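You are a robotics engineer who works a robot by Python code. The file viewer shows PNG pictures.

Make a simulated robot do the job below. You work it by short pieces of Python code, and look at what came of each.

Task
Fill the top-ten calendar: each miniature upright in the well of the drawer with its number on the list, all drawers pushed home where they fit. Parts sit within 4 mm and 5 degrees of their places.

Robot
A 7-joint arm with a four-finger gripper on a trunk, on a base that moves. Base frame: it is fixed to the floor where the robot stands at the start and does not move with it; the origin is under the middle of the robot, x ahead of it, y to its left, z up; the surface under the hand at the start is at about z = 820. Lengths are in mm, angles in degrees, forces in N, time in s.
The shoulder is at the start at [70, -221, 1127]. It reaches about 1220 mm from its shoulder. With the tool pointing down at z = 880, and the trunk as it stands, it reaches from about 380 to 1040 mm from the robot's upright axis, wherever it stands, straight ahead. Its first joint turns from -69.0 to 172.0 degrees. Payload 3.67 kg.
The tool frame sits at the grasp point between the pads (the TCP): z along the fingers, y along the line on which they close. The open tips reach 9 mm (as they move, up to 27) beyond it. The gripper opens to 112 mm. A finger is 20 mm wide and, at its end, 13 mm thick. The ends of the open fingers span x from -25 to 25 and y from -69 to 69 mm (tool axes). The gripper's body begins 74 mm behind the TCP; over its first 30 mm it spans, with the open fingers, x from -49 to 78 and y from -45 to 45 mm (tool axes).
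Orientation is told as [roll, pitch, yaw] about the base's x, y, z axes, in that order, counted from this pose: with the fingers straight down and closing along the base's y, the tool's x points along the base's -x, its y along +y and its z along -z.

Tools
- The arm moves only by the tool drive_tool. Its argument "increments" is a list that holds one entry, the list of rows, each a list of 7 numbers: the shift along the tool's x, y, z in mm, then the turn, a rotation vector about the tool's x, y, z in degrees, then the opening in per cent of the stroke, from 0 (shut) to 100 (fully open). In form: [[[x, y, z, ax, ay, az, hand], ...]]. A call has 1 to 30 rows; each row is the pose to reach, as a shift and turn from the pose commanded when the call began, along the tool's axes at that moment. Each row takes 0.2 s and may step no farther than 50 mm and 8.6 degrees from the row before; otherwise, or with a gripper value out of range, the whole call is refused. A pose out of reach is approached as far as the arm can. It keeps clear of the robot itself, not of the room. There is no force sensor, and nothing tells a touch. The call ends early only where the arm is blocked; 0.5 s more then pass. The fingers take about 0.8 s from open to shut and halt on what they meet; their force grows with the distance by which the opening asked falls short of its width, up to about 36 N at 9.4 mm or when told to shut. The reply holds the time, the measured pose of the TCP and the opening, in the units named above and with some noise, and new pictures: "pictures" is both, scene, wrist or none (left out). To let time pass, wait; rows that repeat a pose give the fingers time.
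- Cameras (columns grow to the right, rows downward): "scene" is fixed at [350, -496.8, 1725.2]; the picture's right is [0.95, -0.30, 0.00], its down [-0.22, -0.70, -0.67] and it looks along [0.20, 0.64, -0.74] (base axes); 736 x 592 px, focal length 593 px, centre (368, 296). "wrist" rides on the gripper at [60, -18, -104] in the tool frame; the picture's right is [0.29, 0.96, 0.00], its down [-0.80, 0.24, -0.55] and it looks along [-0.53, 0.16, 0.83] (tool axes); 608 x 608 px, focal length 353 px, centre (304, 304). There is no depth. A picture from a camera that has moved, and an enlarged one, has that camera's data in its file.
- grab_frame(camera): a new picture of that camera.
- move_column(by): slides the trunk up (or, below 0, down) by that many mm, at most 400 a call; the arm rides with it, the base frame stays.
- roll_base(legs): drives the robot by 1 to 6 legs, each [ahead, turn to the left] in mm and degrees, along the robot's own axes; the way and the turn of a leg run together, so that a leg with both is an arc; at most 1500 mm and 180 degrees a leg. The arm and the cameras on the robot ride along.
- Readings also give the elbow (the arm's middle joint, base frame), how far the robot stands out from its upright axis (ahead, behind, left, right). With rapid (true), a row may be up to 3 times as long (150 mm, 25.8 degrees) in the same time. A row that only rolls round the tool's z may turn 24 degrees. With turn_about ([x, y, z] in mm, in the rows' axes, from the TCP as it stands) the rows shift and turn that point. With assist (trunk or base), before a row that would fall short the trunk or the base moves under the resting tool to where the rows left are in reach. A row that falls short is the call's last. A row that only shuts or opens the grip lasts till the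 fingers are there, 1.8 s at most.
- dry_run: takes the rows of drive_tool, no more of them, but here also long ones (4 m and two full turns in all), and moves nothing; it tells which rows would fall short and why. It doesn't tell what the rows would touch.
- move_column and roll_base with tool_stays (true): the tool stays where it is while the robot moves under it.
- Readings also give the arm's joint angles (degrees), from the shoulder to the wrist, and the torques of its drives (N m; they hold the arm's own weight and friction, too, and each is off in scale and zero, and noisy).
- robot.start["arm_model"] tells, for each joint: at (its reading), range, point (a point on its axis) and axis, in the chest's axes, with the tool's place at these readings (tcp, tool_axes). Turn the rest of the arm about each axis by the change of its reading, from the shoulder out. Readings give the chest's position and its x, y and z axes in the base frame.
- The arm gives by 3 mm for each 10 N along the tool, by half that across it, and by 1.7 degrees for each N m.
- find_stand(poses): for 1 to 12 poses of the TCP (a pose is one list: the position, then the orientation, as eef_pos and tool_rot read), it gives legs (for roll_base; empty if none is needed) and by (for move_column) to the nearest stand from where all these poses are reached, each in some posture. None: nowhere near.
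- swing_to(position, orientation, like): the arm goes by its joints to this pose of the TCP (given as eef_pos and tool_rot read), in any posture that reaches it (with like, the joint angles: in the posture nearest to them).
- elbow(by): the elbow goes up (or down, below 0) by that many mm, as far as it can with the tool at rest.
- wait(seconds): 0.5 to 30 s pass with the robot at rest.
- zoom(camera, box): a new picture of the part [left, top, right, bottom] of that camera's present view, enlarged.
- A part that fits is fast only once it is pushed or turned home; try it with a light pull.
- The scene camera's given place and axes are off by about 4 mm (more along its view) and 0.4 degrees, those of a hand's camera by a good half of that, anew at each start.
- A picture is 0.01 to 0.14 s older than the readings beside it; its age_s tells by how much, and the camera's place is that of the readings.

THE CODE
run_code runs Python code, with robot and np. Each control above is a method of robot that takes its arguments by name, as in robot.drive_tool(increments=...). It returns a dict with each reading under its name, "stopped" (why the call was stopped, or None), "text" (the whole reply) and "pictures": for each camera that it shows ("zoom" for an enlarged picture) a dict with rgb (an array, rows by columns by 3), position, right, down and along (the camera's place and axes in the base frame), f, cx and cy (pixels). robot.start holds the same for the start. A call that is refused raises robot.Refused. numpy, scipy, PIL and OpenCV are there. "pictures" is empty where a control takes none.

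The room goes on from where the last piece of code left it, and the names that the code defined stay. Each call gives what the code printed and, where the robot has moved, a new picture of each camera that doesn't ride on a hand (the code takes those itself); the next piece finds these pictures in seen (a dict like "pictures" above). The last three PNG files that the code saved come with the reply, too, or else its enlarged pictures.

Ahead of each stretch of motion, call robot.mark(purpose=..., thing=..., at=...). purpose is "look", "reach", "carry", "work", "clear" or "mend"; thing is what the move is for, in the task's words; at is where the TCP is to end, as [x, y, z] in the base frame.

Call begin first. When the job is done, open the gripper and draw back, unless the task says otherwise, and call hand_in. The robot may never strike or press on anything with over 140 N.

Request:
begin()

```text
The code runs in /workdir/runs/start0.
t: 0.0
eef_pos: [474.5, 256.6, 1248.4]
tool_rot: [0.0, -0.1, 0.0]
gripper_width: 112.0
joint angles: [166.7, -8.2, 52.6, 97.9, -6.2, -67.7, 55.2]
joint torques: [19.69, 30.59, 1.88, -13.86, 0.02, 0.02, -0.05]
elbow: [211.6, -119.7, 1620.9]
trunk travel left (down, up): [-575.0, 265.0]
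robot x, y, heading: [0.5, 0.4, 0.0]
stands out: [537.0, 280.0, 333.0, 300.0]
chest position: [-0.2, -1.5, 1128.3]
chest axes: [[1.0, 0.0, -0.0001], [0.0, 1.0, 0.0001], [0.0001, -0.0001, 1.0]]
at 0 s; pictures: scene
```

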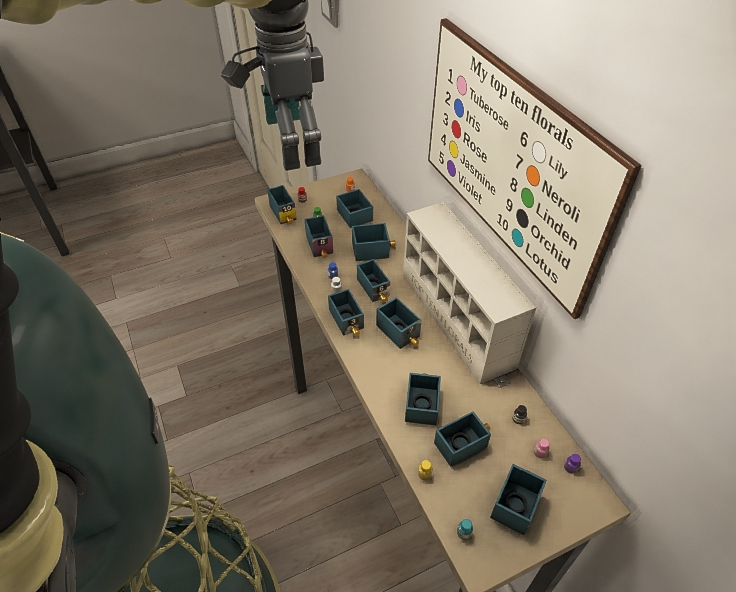

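```python
import json
from PIL import Image
print(robot.start.keys())
print({k:v for k,v in robot.start.items() if k not in ('pictures','text')})
for k,p in robot.start['pictures'].items():
    print(k,{a:b for a,b in p.items() if a!='rgb'})
r=robot.grab_frame(camera='wrist')
p=r['pictures']['wrist']; Image.fromarray(p['rgb']).save('w0.png'); print({a:b for a,b in p.items() if a!='rgb'})
z=robot.zoom(camera='scene',box=[240,160,440,360]); p=z['pictures']['zoom']; Image.fromarray(p['rgb']).save('z1.png'); print({a:b for a,b in p.items() if a!='rgb'},p['rgb'].shape)
z=robot.zoom(camera='scene',box=[390,350,610,570]); p=z['pictures']['zoom']; Image.fromarray(p['rgb']).save('z2.png')
```

```text
dict_keys(['stopped', 'text', 't', 'eef_pos', 'tool_rot', 'gripper_width', 'joint angles', 'joint torques', 'elbow', 'trunk travel left (down, up)', 'robot x, y, heading', 'stands out', 'chest position', 'chest axes', 'pictures', 'arm_model'])
{'stopped': None, 't': 0.0, 'eef_pos': [474.5, 256.6, 1248.4], 'tool_rot': [0.0, -0.1, 0.0], 'gripper_width': 112.0, 'joint angles': [166.7, -8.2, 52.6, 97.9, -6.2, -67.7, 55.2], 'joint torques': [19.69, 30.59, 1.88, -13.86, 0.02, 0.02, -0.05], 'elbow': [211.6, -119.7, 1620.9], 'trunk travel left (down, up)': [-575.0, 265.0], 'robot x, y, heading': [0.5, 0.4, 0.0], 'stands out': [537.0, 280.0, 333.0, 300.0], 'chest position': [-0.2, -1.5, 1128.3], 'chest axes': [[1.0, 0.0, -0.0001], [0.0, 1.0, 0.0001], [0.0001, -0.0001, 1.0]], 'arm_model': {'at': [166.66, -8.2, 52.64, 97.89, -6.16, -67.65, 55.22], 'range': [[-66.0, 170.0], [-23.0, 147.0], [-147.0, 147.0], [2.0, 144.0], [-164.0, 164.0], [-115.0, 115.0], [-172.0, 172.0]], 'point': [[69.9, -136.1, 0.1], [69.9, -221.4, 0.1], [105.5, -199.2, 150.3], [209.2, -118.5, 491.8], [301.4, 7.3, 467.0], [473.6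, 255.3, 342.9], [473.6, 255.3, 287.9]], 'axis': [[0.0, -1.0, 0.0001], [0.973, 0.0, -0.2307], [0.2283, 0.1427, 0.9631], [-0.7934, 0.6006, 0.0991], [0.5276, 0.7597, -0.3801], [0.8214, -0.5704, 0.0001], [0.0002, 0.0001, -1.0]], 'slides': [False, False, False, False, False, False, False], 'tcp': [473.6, 255.3, 121.4], 'tool_axes': [[-1.0, 0.0, -0.0002], [0.0, 1.0, 0.0001], [0.0002, 0.0001, -1.0]]}}
scene {'position': array([ 350. , -496.8, 1725.2]), 'right': array([ 0.9533, -0.3021,  0.    ]), 'down': array([-0.223 , -0.7037, -0.6746]), 'along': array([ 0.2038,  0.6431, -0.7381]), 'f': 593.1, 'cx': 368.0, 'cy': 296.0, 'age_s': 0.118}
wrist {'position': array([ 415.3,  237.9, 1351.7]), 'right': array([-2.877e-01,  9.577e-01,  4.000e-04]), 'down': array([0.7978, 0.2394, 0.5533]), 'along': array([ 0.5298,  0.1594, -0.833 ]), 'f': 352.6, 'cx': 304.0, 'cy': 304.0, 'age_s': 0.104}
{'position': array([ 415.3,  237.9, 1351.7]), 'right': array([-2.877e-01,  9.577e-01,  4.000e-04]), 'down': array([0.7978, 0.2394, 0.5533]), 'along': array([ 0.5298,  0.1594, -0.833 ]), 'f': 352.6, 'cx': 304.0, 'cy': 304.0, 'age_s': 0.104}
{'position': array([ 350. , -496.8, 1725.2]), 'right': array([ 0.9533, -0.3021,  0.    ]), 'down': array([-0.223 , -0.7037, -0.6746]), 'along': array([ 0.2038,  0.6431, -0.7381]), 'f': 1755.7, 'cx': 450.9, 'cy': 402.6, 'age_s': 0.118} (592, 736, 3)
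at 0 s; pictures: w0.png, z1.png, z2.png
```

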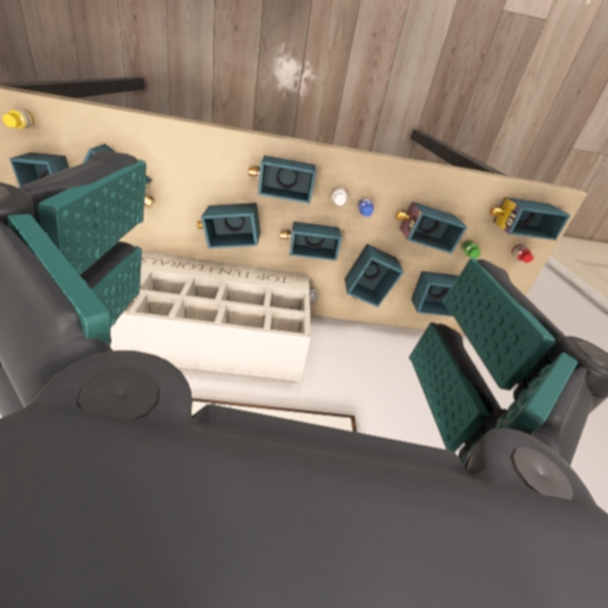

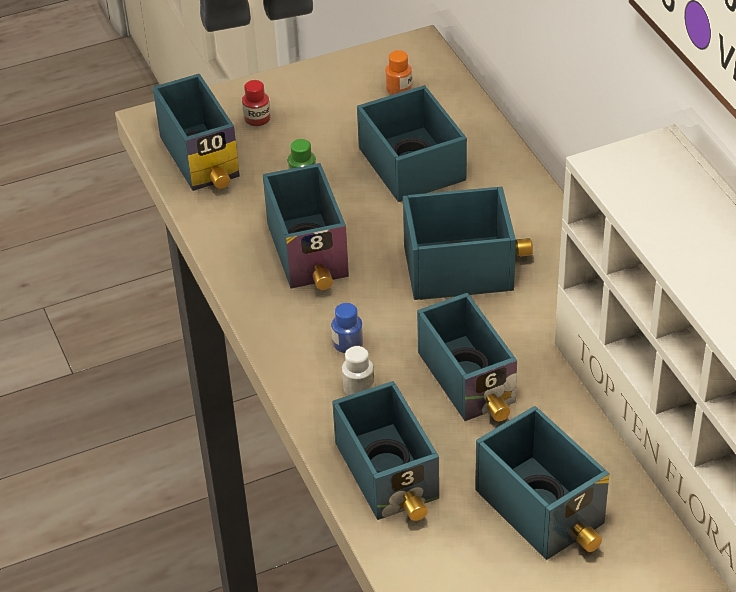

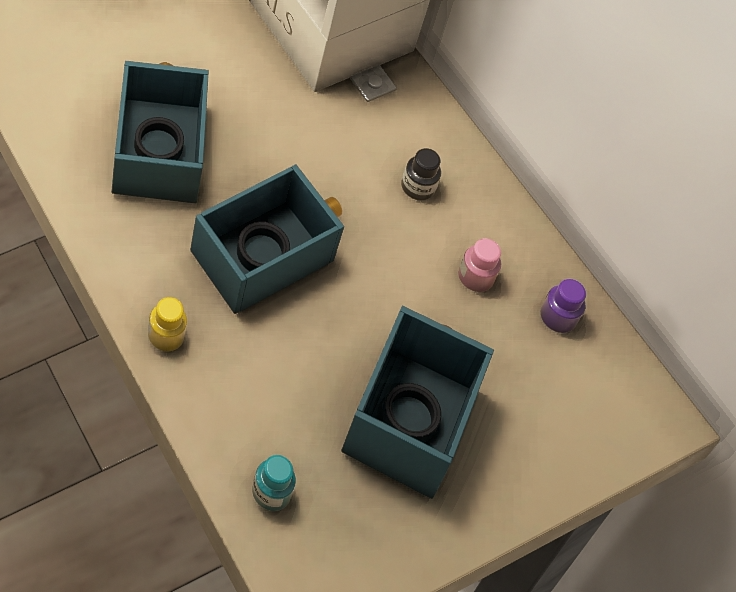

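```python
def zm(cam,box,name):
    z=robot.zoom(camera=cam,box=box); p=z['pictures']['zoom']; Image.fromarray(p['rgb']).save(name); return p
Z3=zm('scene',[385,195,560,395],'z3.png')
Z4=zm('scene',[410,10,660,330],'z4.png')
Z5=zm('wrist',[100,230,330,400],'z5.png')
```

```text
at 0 s; pictures: z3.png, z4.png, z5.png
```

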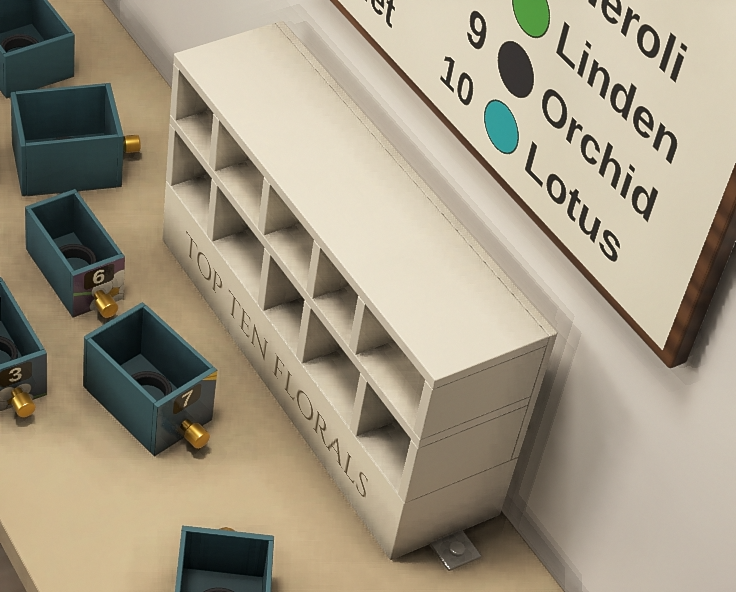

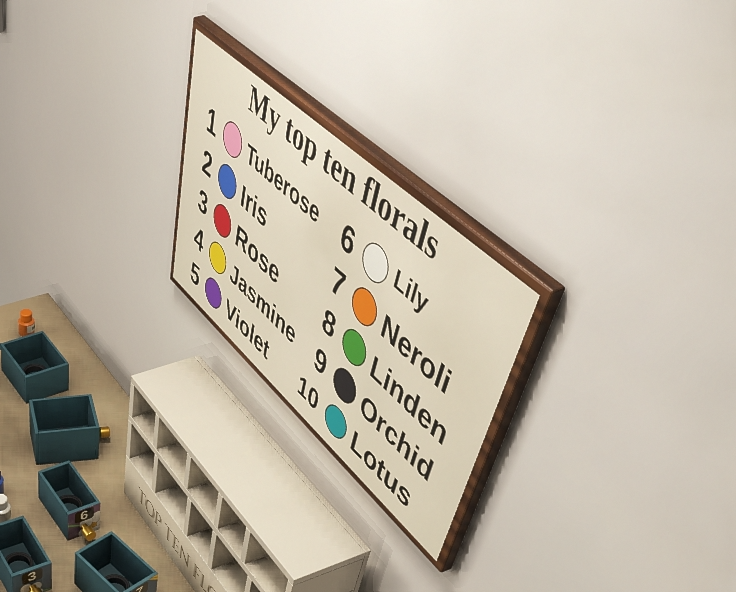

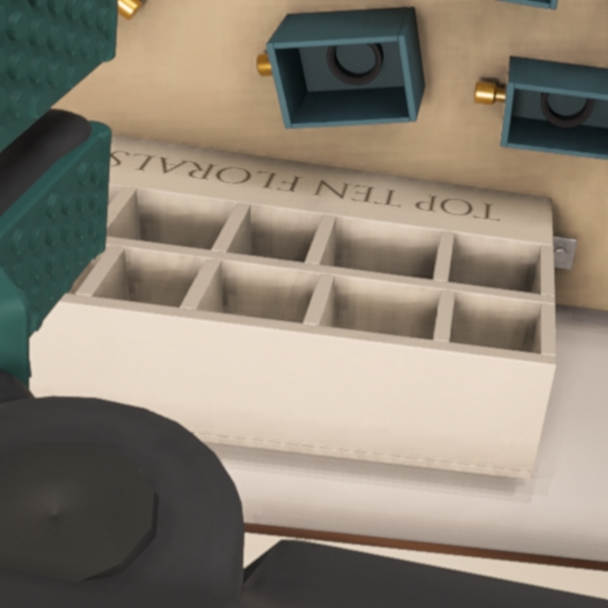

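```python
def ray(p,u,v):
    d=np.array(p['along'])+np.array(p['right'])*(u-p['cx'])/p['f']+np.array(p['down'])*(v-p['cy'])/p['f']
    return np.array(p['position'],float),d/np.linalg.norm(d)
def onz(p,u,v,z):
    o,d=ray(p,u,v); return o+d*(z-o[2])/d[2]
def onplane(p,u,v,n,c):
    o,d=ray(p,u,v); n=np.array(n,float); return o+d*(c-n@o)/(n@d)
def proj(p,X):
    X=np.atleast_2d(np.array(X,float))-np.array(p['position']); a=X@np.array(p['along'])
    return np.c_[p['cx']+p['f']*(X@np.array(p['right']))/a,p['cy']+p['f']*(X@np.array(p['down']))/a]
def tri(obs):
    A=np.zeros((3,3));b=np.zeros(3);R=[]
    for p,u,v in obs:
        o,d=ray(p,u,v);M=np.eye(3)-np.outer(d,d);A+=M;b+=M@o;R.append((o,M))
    X=np.linalg.solve(A,b); return X,[float(np.linalg.norm(M@(X-o))) for o,M in R]
np.set_printoptions(precision=1,suppress=True)
Za=zm('scene',[390,195,514,295],'za.png')
Zb=zm('scene',[430,285,554,395],'zb.png')
Zc=zm('scene',[315,255,439,355],'zc.png')
for z in (Za,Zb,Zc): print(z['f'],z['cx'],z['cy'],z['rgb'].shape)
```

```text
3511.4 -129.3 597.9 (592, 736, 3)
3192.2 -299.3 59.2 (592, 736, 3)
3511.4 314.7 242.7 (592, 736, 3)
at 0 s; pictures: za.png, zb.png, zc.png
```

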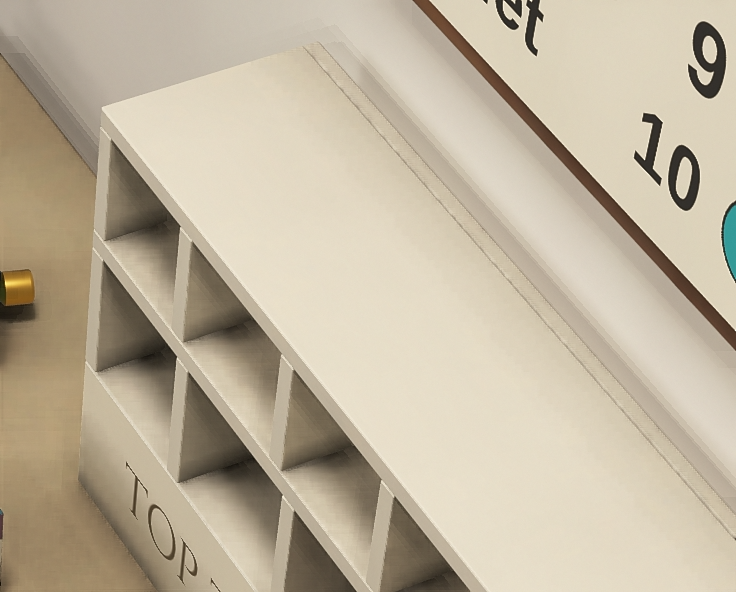

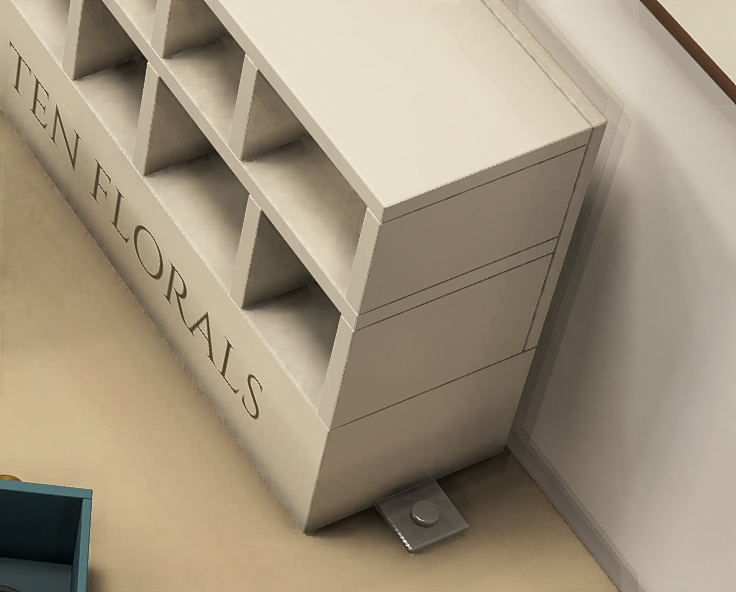

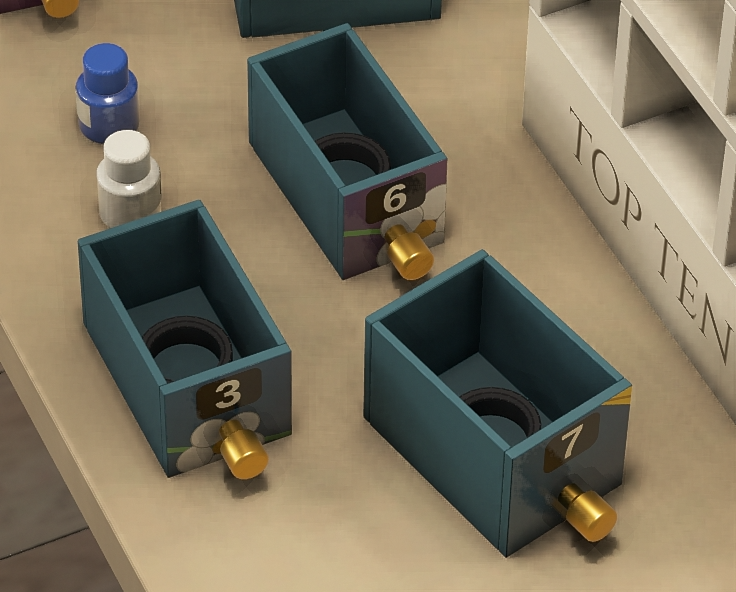

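```python
print(tri([(Z5,555,363),(Za,103,107)]))
print(tri([(Z5,551,198),(Za,79,480)]))
print(tri([(Z5,533,478),(Za,319,42)]))
# drawer 7 top corners
print(tri([(Z5,267,43),(Zc,510,460)]))
print(tri([(Z5,285,128),(Zc,632,383)]))
print(tri([(Z5,417,120),(Zc,484,250)]))
print(tri([(Z5,404,35),(Zc,365,319)]))
print(tri([(Z5,415,8),(Zc,364,418)]))
for z in (815,820,825):
    print(z,onz(Za,79,480,z),onz(Zb,305,533,z),onz(Zb,506,447,z))
```

```text
(array([692.2, 329.3, 989.4]), [1.4622156290322614, 1.4622156290321817])
(array([693.3, 329.8, 815.5]), [2.646514694388928, 2.646514694389031])
(array([773.5, 341.8, 987.6]), [1.8272151902021867, 1.8272151902020193])
(array([621. , 147.5, 864.4]), [2.6256959603862766, 2.6256959603863])
(array([667.7, 164.1, 866.1]), [2.0074664959106263, 2.007466495910656])
(array([642.4, 234.4, 864. ]), [2.021922857815879, 2.0219228578158703])
(array([595.7, 217.1, 864.4]), [2.4533646869181727, 2.45336468691821])
(array([596.6, 217.7, 813.2]), [3.0445823017758267, 3.0445823017756517])
815 [690.7 328.6 815. ] [731.3  26.  815. ] [813.1  37.5 815. ]
820 [688.9 324.1 820. ] [729.2  23.1 820. ] [810.5  34.6 820. ]
825 [687.  319.5 825. ] [727.1  20.3 825. ] [808.   31.7 825. ]
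at 0 s; pictures: none, as the robot has not moved
```

```python
ZT=820
P0=onz(Za,79,480,ZT);P1=onz(Zb,305,533,ZT)
e=(P1-P0)/np.linalg.norm(P1-P0); n=np.array([-e[1],e[0],0]); print(e*100,n*100,np.linalg.norm(P1-P0))
def face(p,u,v):
    X=onplane(p,u,v,n,n@P0); return np.array([(X-P0)@e,X[2]-ZT])
print('top corners',face(Za,103,107),face(Zb,384,209))
print('upper row, bottom corners (left edge of each slot; then right)')
for q in [(104,241),(172,330),(183,343),(271,456),(281,471),(366,579)]: print(face(Za,*q),end=' ')
print()
for q in [(151,45),(162,59),(229,146),(242,162),(341,294)]: print(face(Zb,*q),end=' ')
print('\nlower row')
for q in [(97,372),(168,470),(178,483)]: print(face(Za,*q),end=' ')
for q in [(62,65),(73,80),(133,161),(144,177),(229,291),(242,309),(317,411)]: print(face(Zb,*q),end=' ')
print('\ntop of slots',face(Za,111,140),face(Za,181,229),face(Za,103,262),face(Za,177,357),face(Zb,366,208),face(Zb,342,316),face(Zb,329,431))
Zd=zm('scene',[255,175,379,275],'zd.png')
Ze=zm('scene',[300,170,424,270],'ze.png')
Zf=zm('scene',[390,368,514,468],'zf.png')
```

```text
[ 13.3 -99.1   0. ] [99.1 13.3  0. ] 303.6424024915647
top corners [  0.4 173.1] [303.2 170.8]
upper row, bottom corners (left edge of each slot; then right)
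[  6.7 120.3] [ 54.2 120. ] [ 61.5 120.5] [119.  120.9] [125.5 120.2] [177.3 121. ] 
[177.6 119.8] [184.7 119.9] [227.1 119.9] [235.  120.3] [293.7 118.9] 
lower row
[ 7.7 60.6] [59.3 59.7] [66.3 59.9] [127.5  60.1] [135.4  60.1] [177.5  60.1] [185.1  59.6] [241.  60.] [249.3  59.8] [295.5  59.5] 
top of slots [  6.9 164.2] [ 54.3 163.8] [  6.9 111. ] [ 58.7 111.7] [295.6 163. ] [296.5 111. ] [303.1  57.9]
at 0 s; pictures: zd.png, ze.png, zf.png
```

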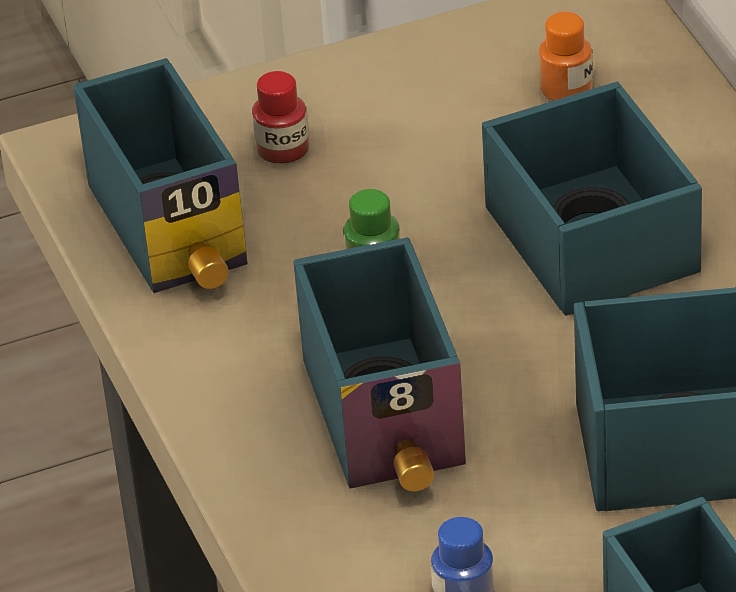

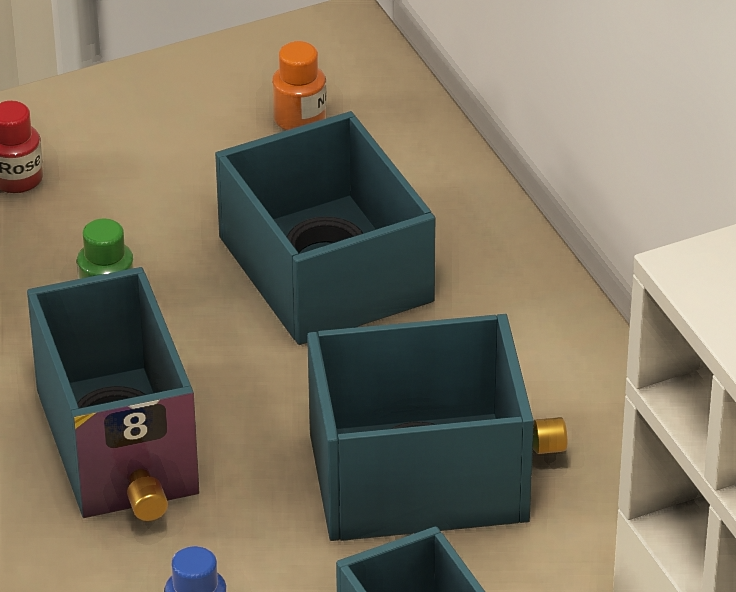

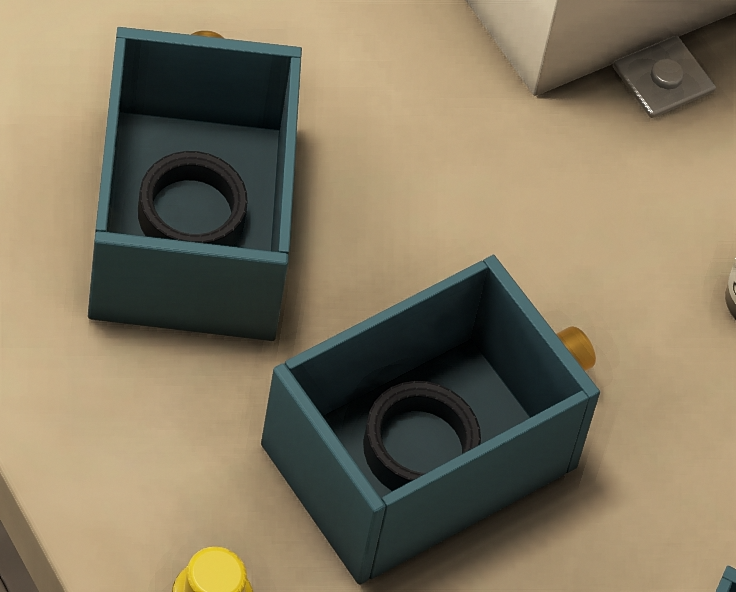

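```python
Zg=zm('scene',[465,445,589,545],'zg.png')
def height(p,top,bot):
    B=onz(p,*bot,ZT); o,d=ray(p,*top)
    t=((B-o)[:2]@d[:2])/(d[:2]@d[:2]); return (o+t*d)[2]-ZT
D={
'10':(Zd,[(139,194),(236,163),(166,59),(74,84)],[((139,194),(154,291)),((236,163),(247,264))]),
'8':(Zd,[(339,386),(460,364),(409,238),(294,261)],[((339,386),(350,487)),((460,364),(465,463))]),
'A':(Ze,[(352,112),(216,153),(294,259),(436,217)],[((294,259),(299,343)),((436,217),(434,300))]),
'B':(Ze,[(532,421),(507,314),(308,333),(329,440)],[((329,440),(331,540)),((532,421),(529,521))]),
'6':(Zc,[(341,194),(447,157),(348,24),(247,60)],[((341,194),(344,279)),((447,157),(445,242))]),
'3':(Zc,[(162,390),(291,349),(201,201),(78,241)],[((162,390),(169,477)),((291,349),(291,434))]),
'7':(Zc,[(510,460),(632,383),(484,250),(365,319)],[((510,460),(505,556)),((365,319),(364,418))]),
'C':(Zf,[(302,48),(118,27),(95,240),(287,263)],[((95,240),(88,319)),((287,263),(275,340))]),
'D':(Zf,[(600,392),(493,255),(273,368),(375,512)],[((375,512),(362,583)),((273,368),(261,443))]),
}
for k,(p,c,hs) in D.items():
    h=[height(p,*x) for x in hs]; H=np.mean(h)
    C=np.array([onz(p,*q,ZT+H) for q in c])
    w=[np.linalg.norm(C[0]-C[1]),np.linalg.norm(C[2]-C[3])];l=[np.linalg.norm(C[1]-C[2]),np.linalg.norm(C[3]-C[0])]
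    f=(C[0]+C[1]-C[2]-C[3])/2
    print(k,np.array(h),'w',np.array(w),'l',np.array(l),'ctr',C.mean(0),'front dir',round(np.degrees(np.arctan2(f[1],f[0])),1))
Zh=zm('wrist',[240,140,400,300],'zh.png')
Zi=zm('wrist',[390,170,590,340],'zi.png')
```

```text
10 [48.6 50.5] w [40.1 38.4] l [73.5 75.6] ctr [488.7 608.1 869.6] front dir -81.3
8 [50.5 49.4] w [44.8 44.4] l [74.2 72.5] ctr [543.7 474.3 870. ] front dir -90.4
A [42.2 41.7] w [59.4 59.9] l [72.3 73.7] ctr [648.6 547.6 862. ] front dir 98.9
B [49.9 49.9] w [59.4 58.9] l [74.6 73.7] ctr [646.8 421.  869.9] front dir -9.5
6 [42.9 42.8] w [40.1 39.7] l [73. 72.] ctr [617.2 311.6 862.9] front dir -80.6
3 [44.6 43.4] w [44.7 44.4] l [72.3 71.2] ctr [539.6 245.1 864. ] front dir -82.7
7 [49.2 50.2] w [50.9 49.7] l [73.  73.7] ctr [627.7 185.8 869.7] front dir -69.7
C [43.2 42.3] w [54.7 54.4] l [73.9 73.9] ctr [611.9  13.1 862.7] front dir 64.5
D [40.7 42. ] w [49.6 49.5] l [74.3 74.5] ctr [646.  -78.  861.4] front dir 11.3
at 0 s; pictures: zg.png, zh.png, zi.png
```

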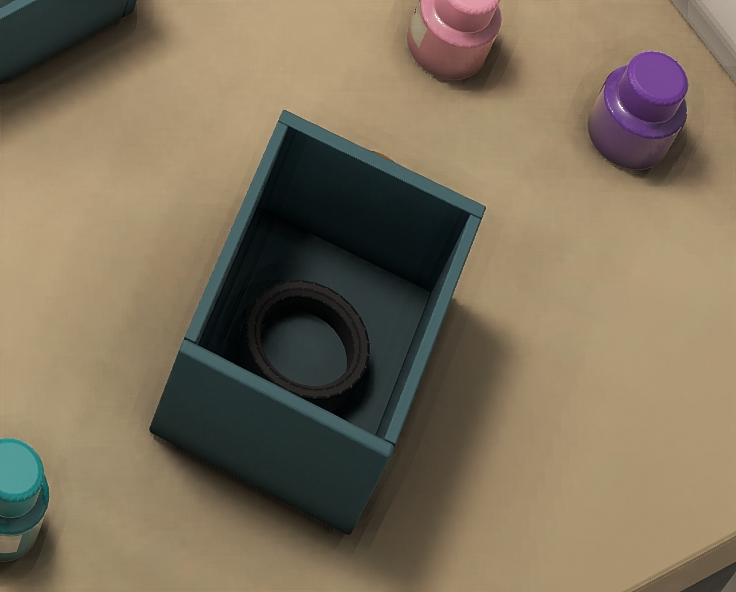

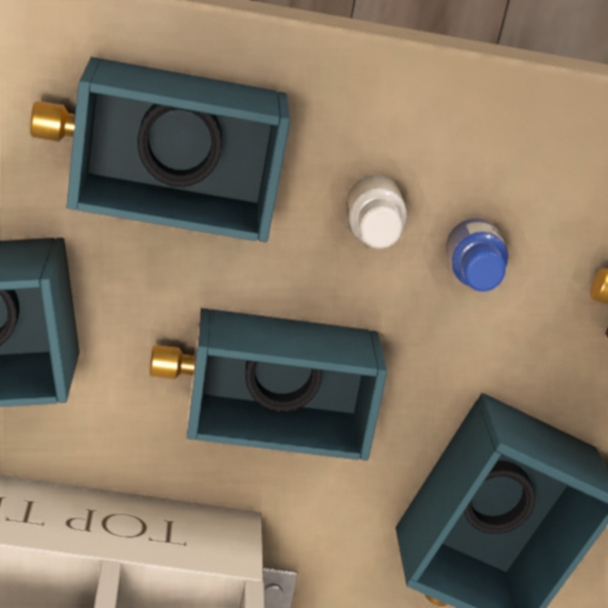

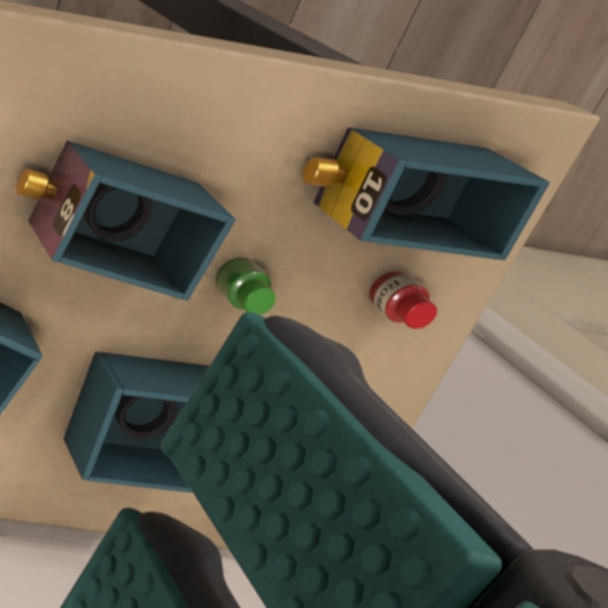

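```python
D['E']=(Zg,[(486,207),(284,110),(183,340),(388,457)],[((183,340),(150,431)),((388,457),(350,533))])
k='E';p,c,hs=D[k]
h=[height(p,*x) for x in hs]; H=np.mean(h)
C=np.array([onz(p,*q,ZT+H) for q in c])
w=[np.linalg.norm(C[0]-C[1]),np.linalg.norm(C[2]-C[3])];l=[np.linalg.norm(C[1]-C[2]),np.linalg.norm(C[3]-C[0])]
f=(C[0]+C[1]-C[2]-C[3])/2
print(k,np.array(h),'w',np.array(w),'l',np.array(l),'ctr',C.mean(0),'front dir',round(np.degrees(np.arctan2(f[1],f[0])),1))
Zj=zm('scene',[240,75,364,175],'zj.png')
Zk=zm('scene',[190,0,400,175],'zk.png')
Zl=zm('scene',[485,385,609,485],'zl.png')
```

```text
E [56.3 49. ] w [54.4 54.3] l [71.2 74.2] ctr [ 684.7 -201.2  872.7] front dir 42.6
at 0 s; pictures: zj.png, zk.png, zl.png
```

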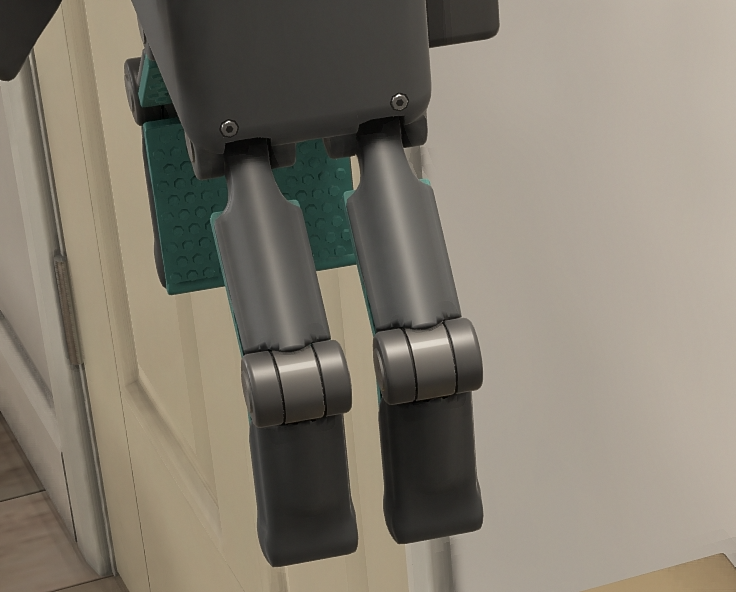

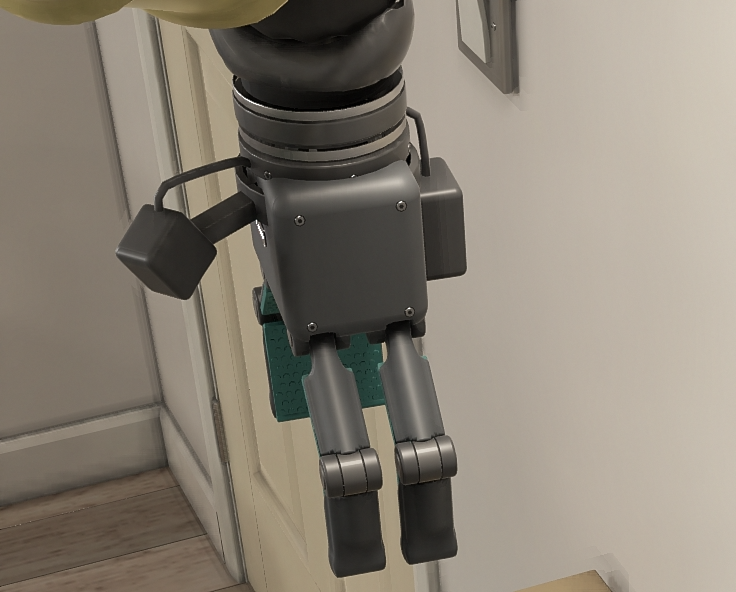

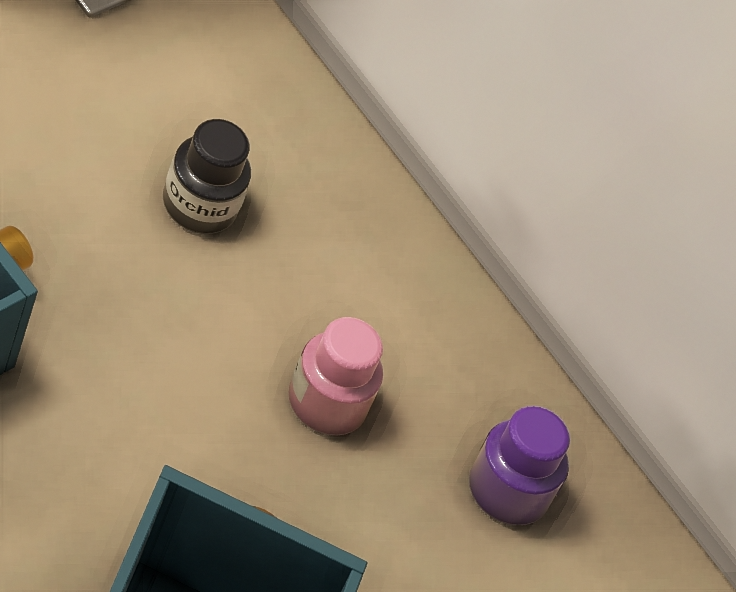

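```python
for q in [(274,566),(357,552),(398,544),(483,529),(257,425),(343,415),(383,403),(471,392),(252,378),(350,362),(383,355),(480,340)]:
    print(q,onplane(Zj,*q,[0,1,0],188)-np.array([474.5,256.6,1248.4]))
print('far pad',[onplane(Zj,*q,[0,1,0],256.6+56)-np.array([474.5,256.6,1248.4]) for q in [(168,295),(143,122),(357,264)]])
print('body', [onplane(Zk,*q,[0,1,0],256.6-45)-np.array([474.5,256.6,1248.4]) for q in [(290,340),(428,320),(272,180),(410,162)]])
print('box', [onplane(Zk,*q,[0,1,0],256.6-20)-np.array([474.5,256.6,1248.4]) for q in [(466,273),(462,190)]])
print('cam', [onplane(Zk,*q,[0,1,0],256.6-35)-np.array([474.5,256.6,1248.4]) for q in [(116,253),(186,299),(215,250),(150,205)]])
# miniature pink
B=onz(Zl,333,396,ZT); print(B, np.linalg.norm(onz(Zl,290,393,ZT)-onz(Zl,377,400,ZT)))
print(height(Zl,(353,342),(333,396)),height(Zl,(343,366),(333,396)), np.linalg.norm(onz(Zl,324,340,ZT+35)-onz(Zl,382,345,ZT+35)))
# ring in C
for z in (828,831,834):
    print(z,onz(Zf,193,199,z),np.linalg.norm(onz(Zf,140,199,z)-onz(Zf,247,199,z)),np.linalg.norm(onz(Zf,153,199,z)-onz(Zf,234,199,z)))
print(onz(Zf,191,212,823))
W0=robot.grab_frame(camera='wrist')['pictures']['wrist']
Zm=zm('wrist',[0,140,220,400],'zm.png')
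Zn=zm('wrist',[390,240,608,500],'zn.png')
Zo=zm('scene',[390,368,450,428],'zo.png')
```

```text
(274, 566) [-26.4 -68.6 -12.4]
(357, 552) [ -6.6 -68.6 -12.8]
(398, 544) [  3.3 -68.6 -12.6]
(483, 529) [ 24.  -68.6 -12.8]
(257, 425) [-26.4 -68.6  25.9]
(343, 415) [ -6.6 -68.6  24.6]
(383, 403) [  2.8 -68.6  25.9]
(471, 392) [ 23.4 -68.6  24.8]
(252, 378) [-26.2 -68.6  38.1]
(350, 362) [ -3.8 -68.6  37.9]
(383, 355) [  3.8 -68.6  38.2]
(480, 340) [ 26.3 -68.6  37.8]
far pad [array([-27.2,  56. , -13.6]), array([-27.4,  56. ,  34.6]), array([ 22.5,  56. , -13.7])]
body [array([-30.2, -45. ,  81.4]), array([ 23.9, -45. ,  80.6]), array([-29.2, -45. , 143.8]), array([ 21.6, -45. , 143.3])]
box [array([ 45.9, -20. ,  84. ]), array([ 46.2, -20. , 117.8])]
cam [array([-87.9, -35. , 120.4]), array([-65.7, -35. ,  98.8]), array([-52.2, -35. , 116. ]), array([-72.8, -35. , 136.3])]
[ 768.7 -130.9  820. ] 24.1702452892454
29.96779016095752 16.557324419144265 15.650298494035518
828 [613.   15.5 828. ] 31.857242916118203 24.116230618743653
831 [612.1  13.8 831. ] 31.750720703959985 24.03559230860528
834 [611.3  12.1 834. ] 31.64419849180184 23.95495399846677
[612.3  14.4 823. ]
at 0 s; pictures: zm.png, zn.png, zo.png
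```

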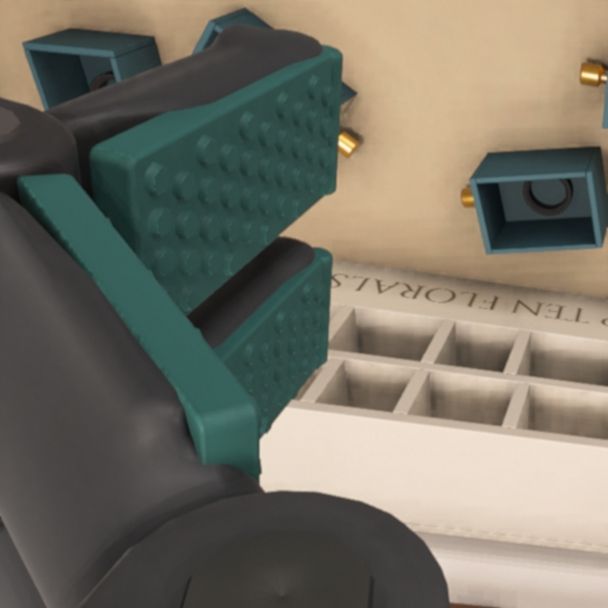

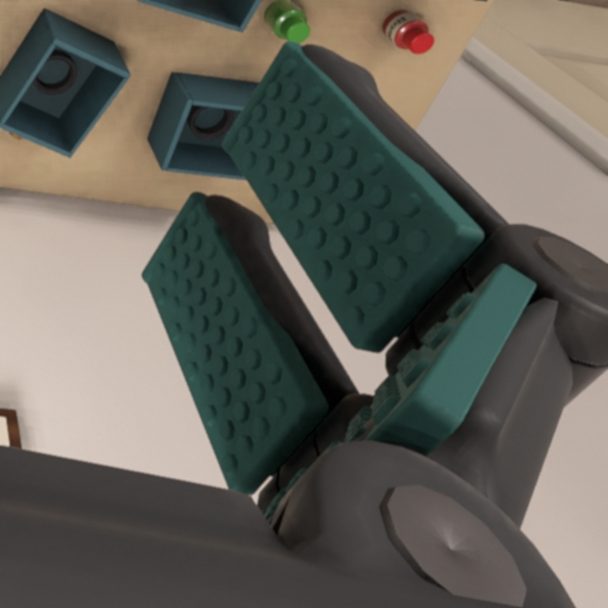

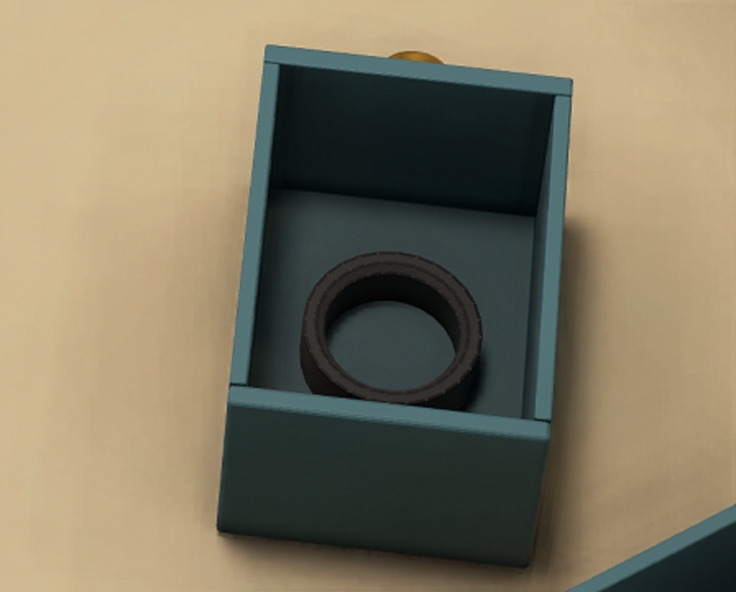

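```python
from scipy.spatial.transform import Rotation as Rot
import cv2
R0=np.diag([-1.,1,-1])
def Rof(rpy): return Rot.from_euler('xyz',rpy,degrees=True).as_matrix()@R0
def rpyof(R): return Rot.from_matrix(R@R0.T).as_euler('xyz',degrees=True)
st=robot.grab_frame(camera='wrist'); print({k:v for k,v in st.items() if k not in('pictures','text')})
T0=np.array(robot.start['eef_pos']);RR=Rof(robot.start['tool_rot'])
print('cam in tool',RR.T@(W0['position']-T0), RR.T@W0['along']*100,RR.T@W0['right']*100,RR.T@W0['down']*100)
for nm,p,y,qs in [('+y',Zn,56,[(291,44),(223,146),(363,350),(483,240),(196,194),(143,275),(232,489),(328,407)]),('-y',Zm,-56,[(341,52),(335,191),(331,254),(327,360),(130,165),(185,312),(262,432)])]:
    for q in qs:
        X=onplane(p,*q,RR[:,1],RR[:,1]@T0+y); print(nm,q,RR.T@(X-T0))
def draw(p,segs,name=None,img=None,col=(255,0,0),scale=1):
    im=(p['rgb'].copy() if img is None else img)
    im=np.ascontiguousarray(im)
    for s in segs:
        uv=proj(p,s)-0.5
        cv2.polylines(im,[np.round(uv*16).astype(np.int32)],False,col,1,cv2.LINE_AA,4)
    if name: Image.fromarray(im).save(name)
    return im
def circ(c,r,z,n=48):
    a=np.linspace(0,2*np.pi,n+1); return np.c_[c[0]+r*np.cos(a),c[1]+r*np.sin(a),np.full(n+1,z)]
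def mini(c,z0=ZT,hb=20,H=32,rb=11,rc=7.5): return [circ(c,rb,z0),circ(c,rb,z0+hb),circ(c,rc,z0+H)]
Zp=zm('scene',[320,256,350,292],'zp.png')
c=onz(Zc,106,56,ZT+32); c2=onz(Zc,127,146,ZT+32)
draw(Zp,mini(c)+mini(c2),'zp.png');print(c,c2)
```

```text
{'stopped': None, 'taken': ''}
cam in tool [  59.   -18.7 -103.4] [-52.8  15.9  83.4] [28.8 95.8 -0.1] [-79.9  23.9 -55.2]
+y (291, 44) [22.3 56.  11.8]
+y (223, 146) [ 1.8 56.  12.9]
+y (363, 350) [  3.9  56.  -34.5]
+y (483, 240) [ 23.5  56.  -36.7]
+y (196, 194) [-8.1 56.  12.2]
+y (143, 275) [-28.5  56.   13. ]
+y (232, 489) [-26.5  56.  -33.4]
+y (328, 407) [ -4.8  56.  -36.2]
-y (341, 52) [ 24.8 -56.    4.1]
-y (335, 191) [  6.  -56.    4.5]
-y (331, 254) [ -3.5 -56.    4.1]
-y (327, 360) [-22.3 -56.    4.7]
-y (130, 165) [ 25.5 -56.  -40.2]
-y (185, 312) [  8.3 -56.  -33.7]
-y (262, 432) [-19.5 -56.  -17.4]
[547.7 371.7 852. ] [542.9 326.8 852. ]
at 0 s; pictures: zp.png
```

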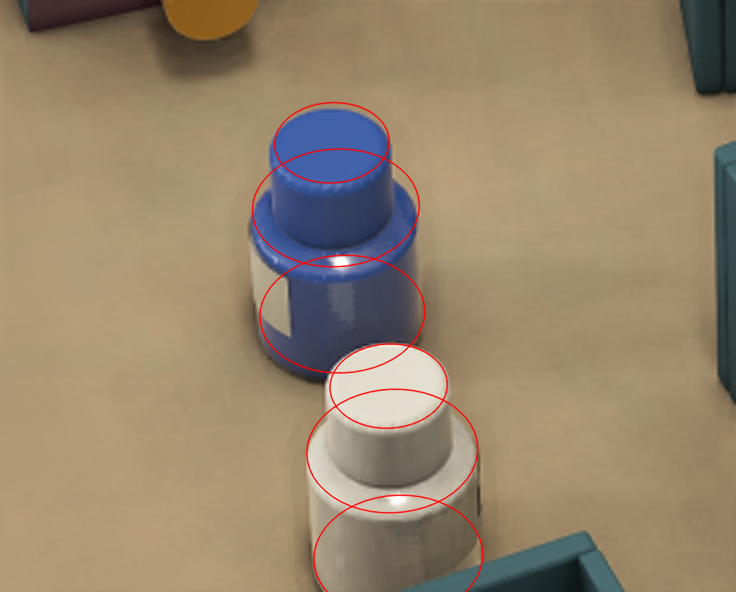

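```python
Zq=zm('wrist',[320,390,380,450],'zq.png')
Zr=zm('scene',[415,140,465,180],'zr.png')
S0=robot.start['pictures']['scene']
for nm,p,q in [('tbl back right',S0,(628,516)),('tbl back left',Ze,(376,0)),('tbl front left',Zd,(1,135)),('tbl front right',S0,(466,590))]:
    X=onz(p,*q,ZT); print(nm,X,'u',(X-P0)@e,'n',(X-P0)@n)
M={'red':(Zd,276,83),'green':(Zd,370,202),'orange':(Ze,298,53),'blue':(Zp,330,148),'white':(Zp,388,386),'black':(Zl,221,143),'pink':(Zl,353,342),'violet':(Zl,539,432),'yellow':(Zf,216,570),'teal':(Zg,13,468)}
for k,(p,u,v) in M.items():
    X=onz(p,u,v,ZT+32); print(k,X,'n',round((X-P0)@n,1))
Zs=zm('scene',[385,222,409,256],'zs.png')
```

```text
tbl back right [ 843.6 -268.2  820. ] u 607.5536522317897 n 74.70288887574227
tbl back left [720.9 713.  820. ] u -381.2109781021529 n 83.40587935532531
tbl front left [435.4 684.  820. ] u -390.402390930651 n -203.36998725146125
tbl front right [ 561.7 -290.6  820. ] u 592.285409794936 n -207.76528402504178
red [544.2 642.  852. ] n -101.2
green [561.8 557.6 852. ] n -94.9
orange [666.3 644.9 852. ] n 20.3
blue [547.2 371.  852. ] n -134.1
white [542.9 326.9 852. ] n -144.3
black [762.1 -63.3 852. ] n 21.1
pink [ 767. -131.  852.] n 17.0
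violet [ 801.6 -170.1  852. ] n 46.1
yellow [ 570.1 -108.1  852. ] n -175.2
teal [ 592.7 -214.8  852. ] n -166.9
at 0 s; pictures: zq.png, zr.png, zs.png
```

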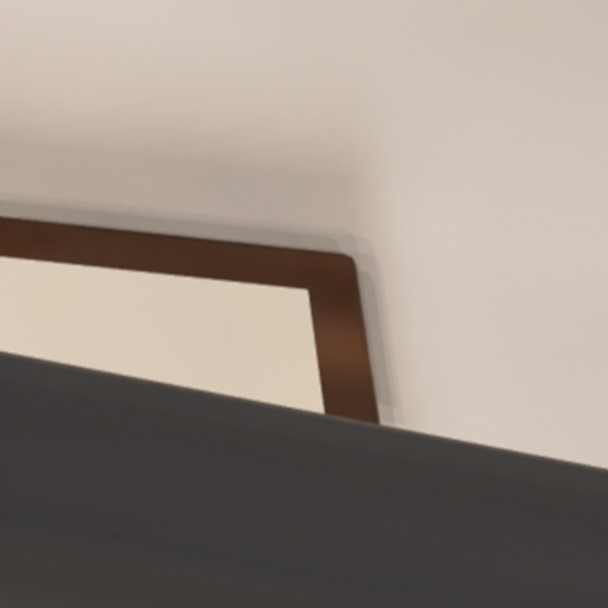

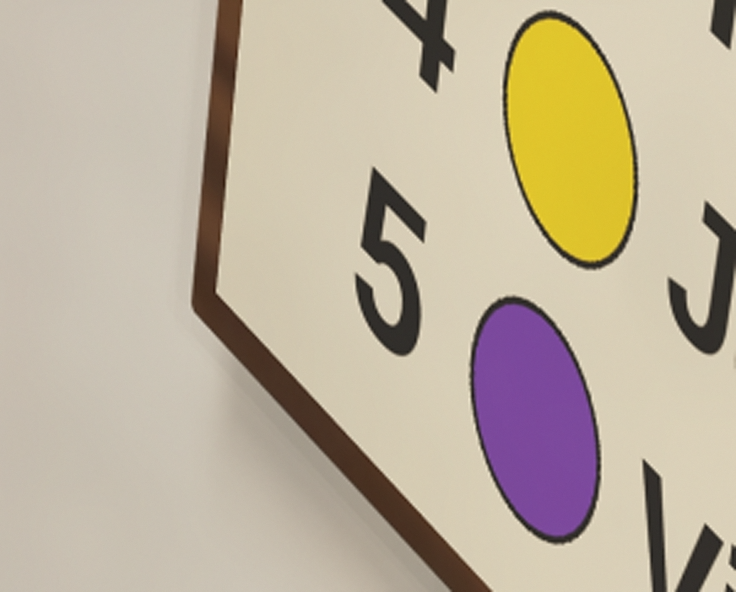

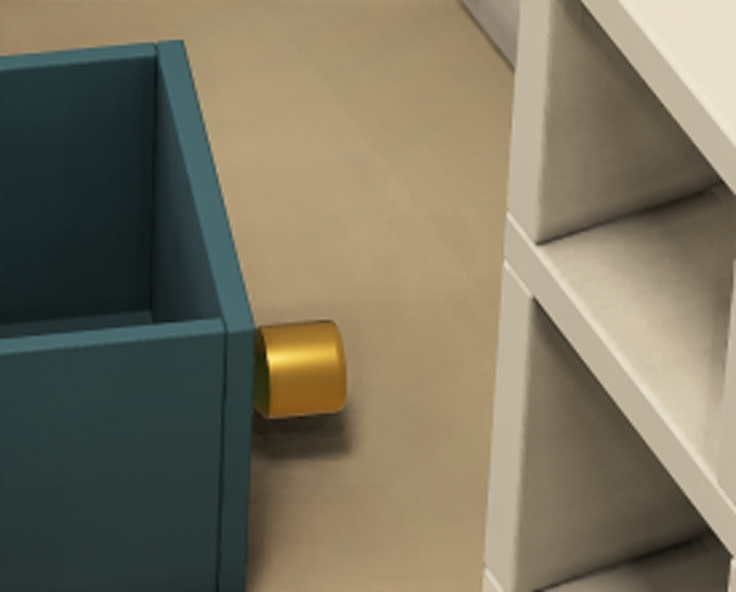

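```python
X,err=tri([(Zq,308,290),(Zr,216,292)]); print('board corner',X,err,'u',(X-P0)@e,'n',(X-P0)@n)
for q in [(441,20),(633,165),(576,317),(641,166)]:
    Y=onplane(S0,*q,n,n@X); print(Y,(Y-P0)@e)
# knob of 6 and 3
print(tri([(Zh,152,361),(Zc,413,260)]),tri([(Zh,33,119),(Zc,248,461)]))
print(tri([(Zh,188,436),(Zc,447,157)]),tri([(Zh,368,459),(Zc,348,24)]),tri([(Zh,67,207),(Zc,291,349)]),tri([(Zh,267,241),(Zc,201,201)]))
print(tri([(Zh,381,226),(Zp,388,386)]),tri([(Zh,484,270),(Zp,330,148)]))
print(tri([(Zi,421,313),(Zd,276,83)]),tri([(Zi,260,300),(Zd,370,202)]))
AM=robot.start['arm_model']
def fk(q,chest=np.array([-0.2,-1.5,1128.3])):
    R=np.eye(3);t=np.zeros(3);pts=[];axs=[]
    for i in range(7):
        a=np.array(AM['axis'][i]);p=np.array(AM['point'][i])
        pts.append(R@p+t+chest);axs.append(R@a)
        Ri=Rot.from_rotvec(a/np.linalg.norm(a)*np.radians(q[i]-AM['at'][i])).as_matrix()
        t=R@(p-Ri@p)+t;R=R@Ri
    return R@np.array(AM['tcp'])+t+chest,R@np.array(AM['tool_axes']).T,np.array(pts),np.array(axs)
print(fk(AM['at']))
poses=[[489,608,870,0,0,90],[666,645,870,0,0,-90],[800,-170,870,0,0,0],[690,300,930,0,-25,8],[700,50,930,0,-25,8],[590,-215,870,0,0,0]]
print(robot.find_stand(poses=poses))
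```

```text
board corner [ 764.2  406.4 1046.1] [1.8334355785824943, 1.8334355785825658] u -71.5620877486532 n 85.62809108301244
[ 763.5  411.6 1312.4] -76.82146338937419
[ 823.3  -34.3 1314.6] 373.02377264934717
[ 823.9  -38.9 1044.1] 377.75025486254106
[ 824.7  -44.9 1320. ] 383.7170731309807
(array([628.8, 263.6, 833.5]), [2.808382934871844, 2.80838293487177]) (array([549.8, 197.4, 831.2]), [2.7770907334234725, 2.7770907334234742])
(array([646.8, 284.5, 857.4]), [1.9125967890444242, 1.912596789044369]) (array([635.2, 357.7, 857.1]), [2.3924770899997405, 2.392477089999692]) (array([570.3, 217.7, 857.4]), [2.1948475032769195, 2.194847503276862]) (array([561.6, 291.8, 855.4]), [2.402015873167979, 2.402015873168005])
(array([546.4, 332.3, 847.1]), [2.345487663100041, 2.3454876630997767]) (array([550.6, 375.7, 848.1]), [2.4204367367000676, 2.4204367367000517])
(array([547.2, 646.3, 849.7]), [2.4999420923025726, 2.4999420923025175]) (array([565.2, 563.5, 848.2]), [2.4456517289260935, 2.445651728926127])
(array([ 473.4,  253.8, 1249.7]), array([[-1.,  0.,  0.],
       [ 0.,  1.,  0.],
       [-0.,  0., -1.]]), array([[  69.7, -137.6, 1128.4],
       [  69.7, -222.9, 1128.4],
       [ 105.3, -200.7, 1278.6],
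       [ 209. , -120. , 1620.1],
       [ 301.2,    5.8, 1595.3],
       [ 473.4,  253.8, 1471.2],
       [ 473.4,  253.8, 1416.2]]), array([[ 0. , -1. ,  0. ],
       [ 1. ,  0. , -0.2],
       [ 0.2,  0.1,  1. ],
       [-0.8,  0.6,  0.1],
       [ 0.5,  0.8, -0.4],
       [ 0.8, -0.6,  0. ],
       [ 0. ,  0. , -1. ]]))
{'stopped': None, 'text': 'legs: [[0.0, 56.3], [270.4, 0.0], [0.0, -56.3]]\nby: 0.0', 'legs': [[0.0, 56.3], [270.4, 0.0], [0.0, -56.3]], 'by': 0.0, 'pictures': {}}
at 0 s; pictures: scene
```

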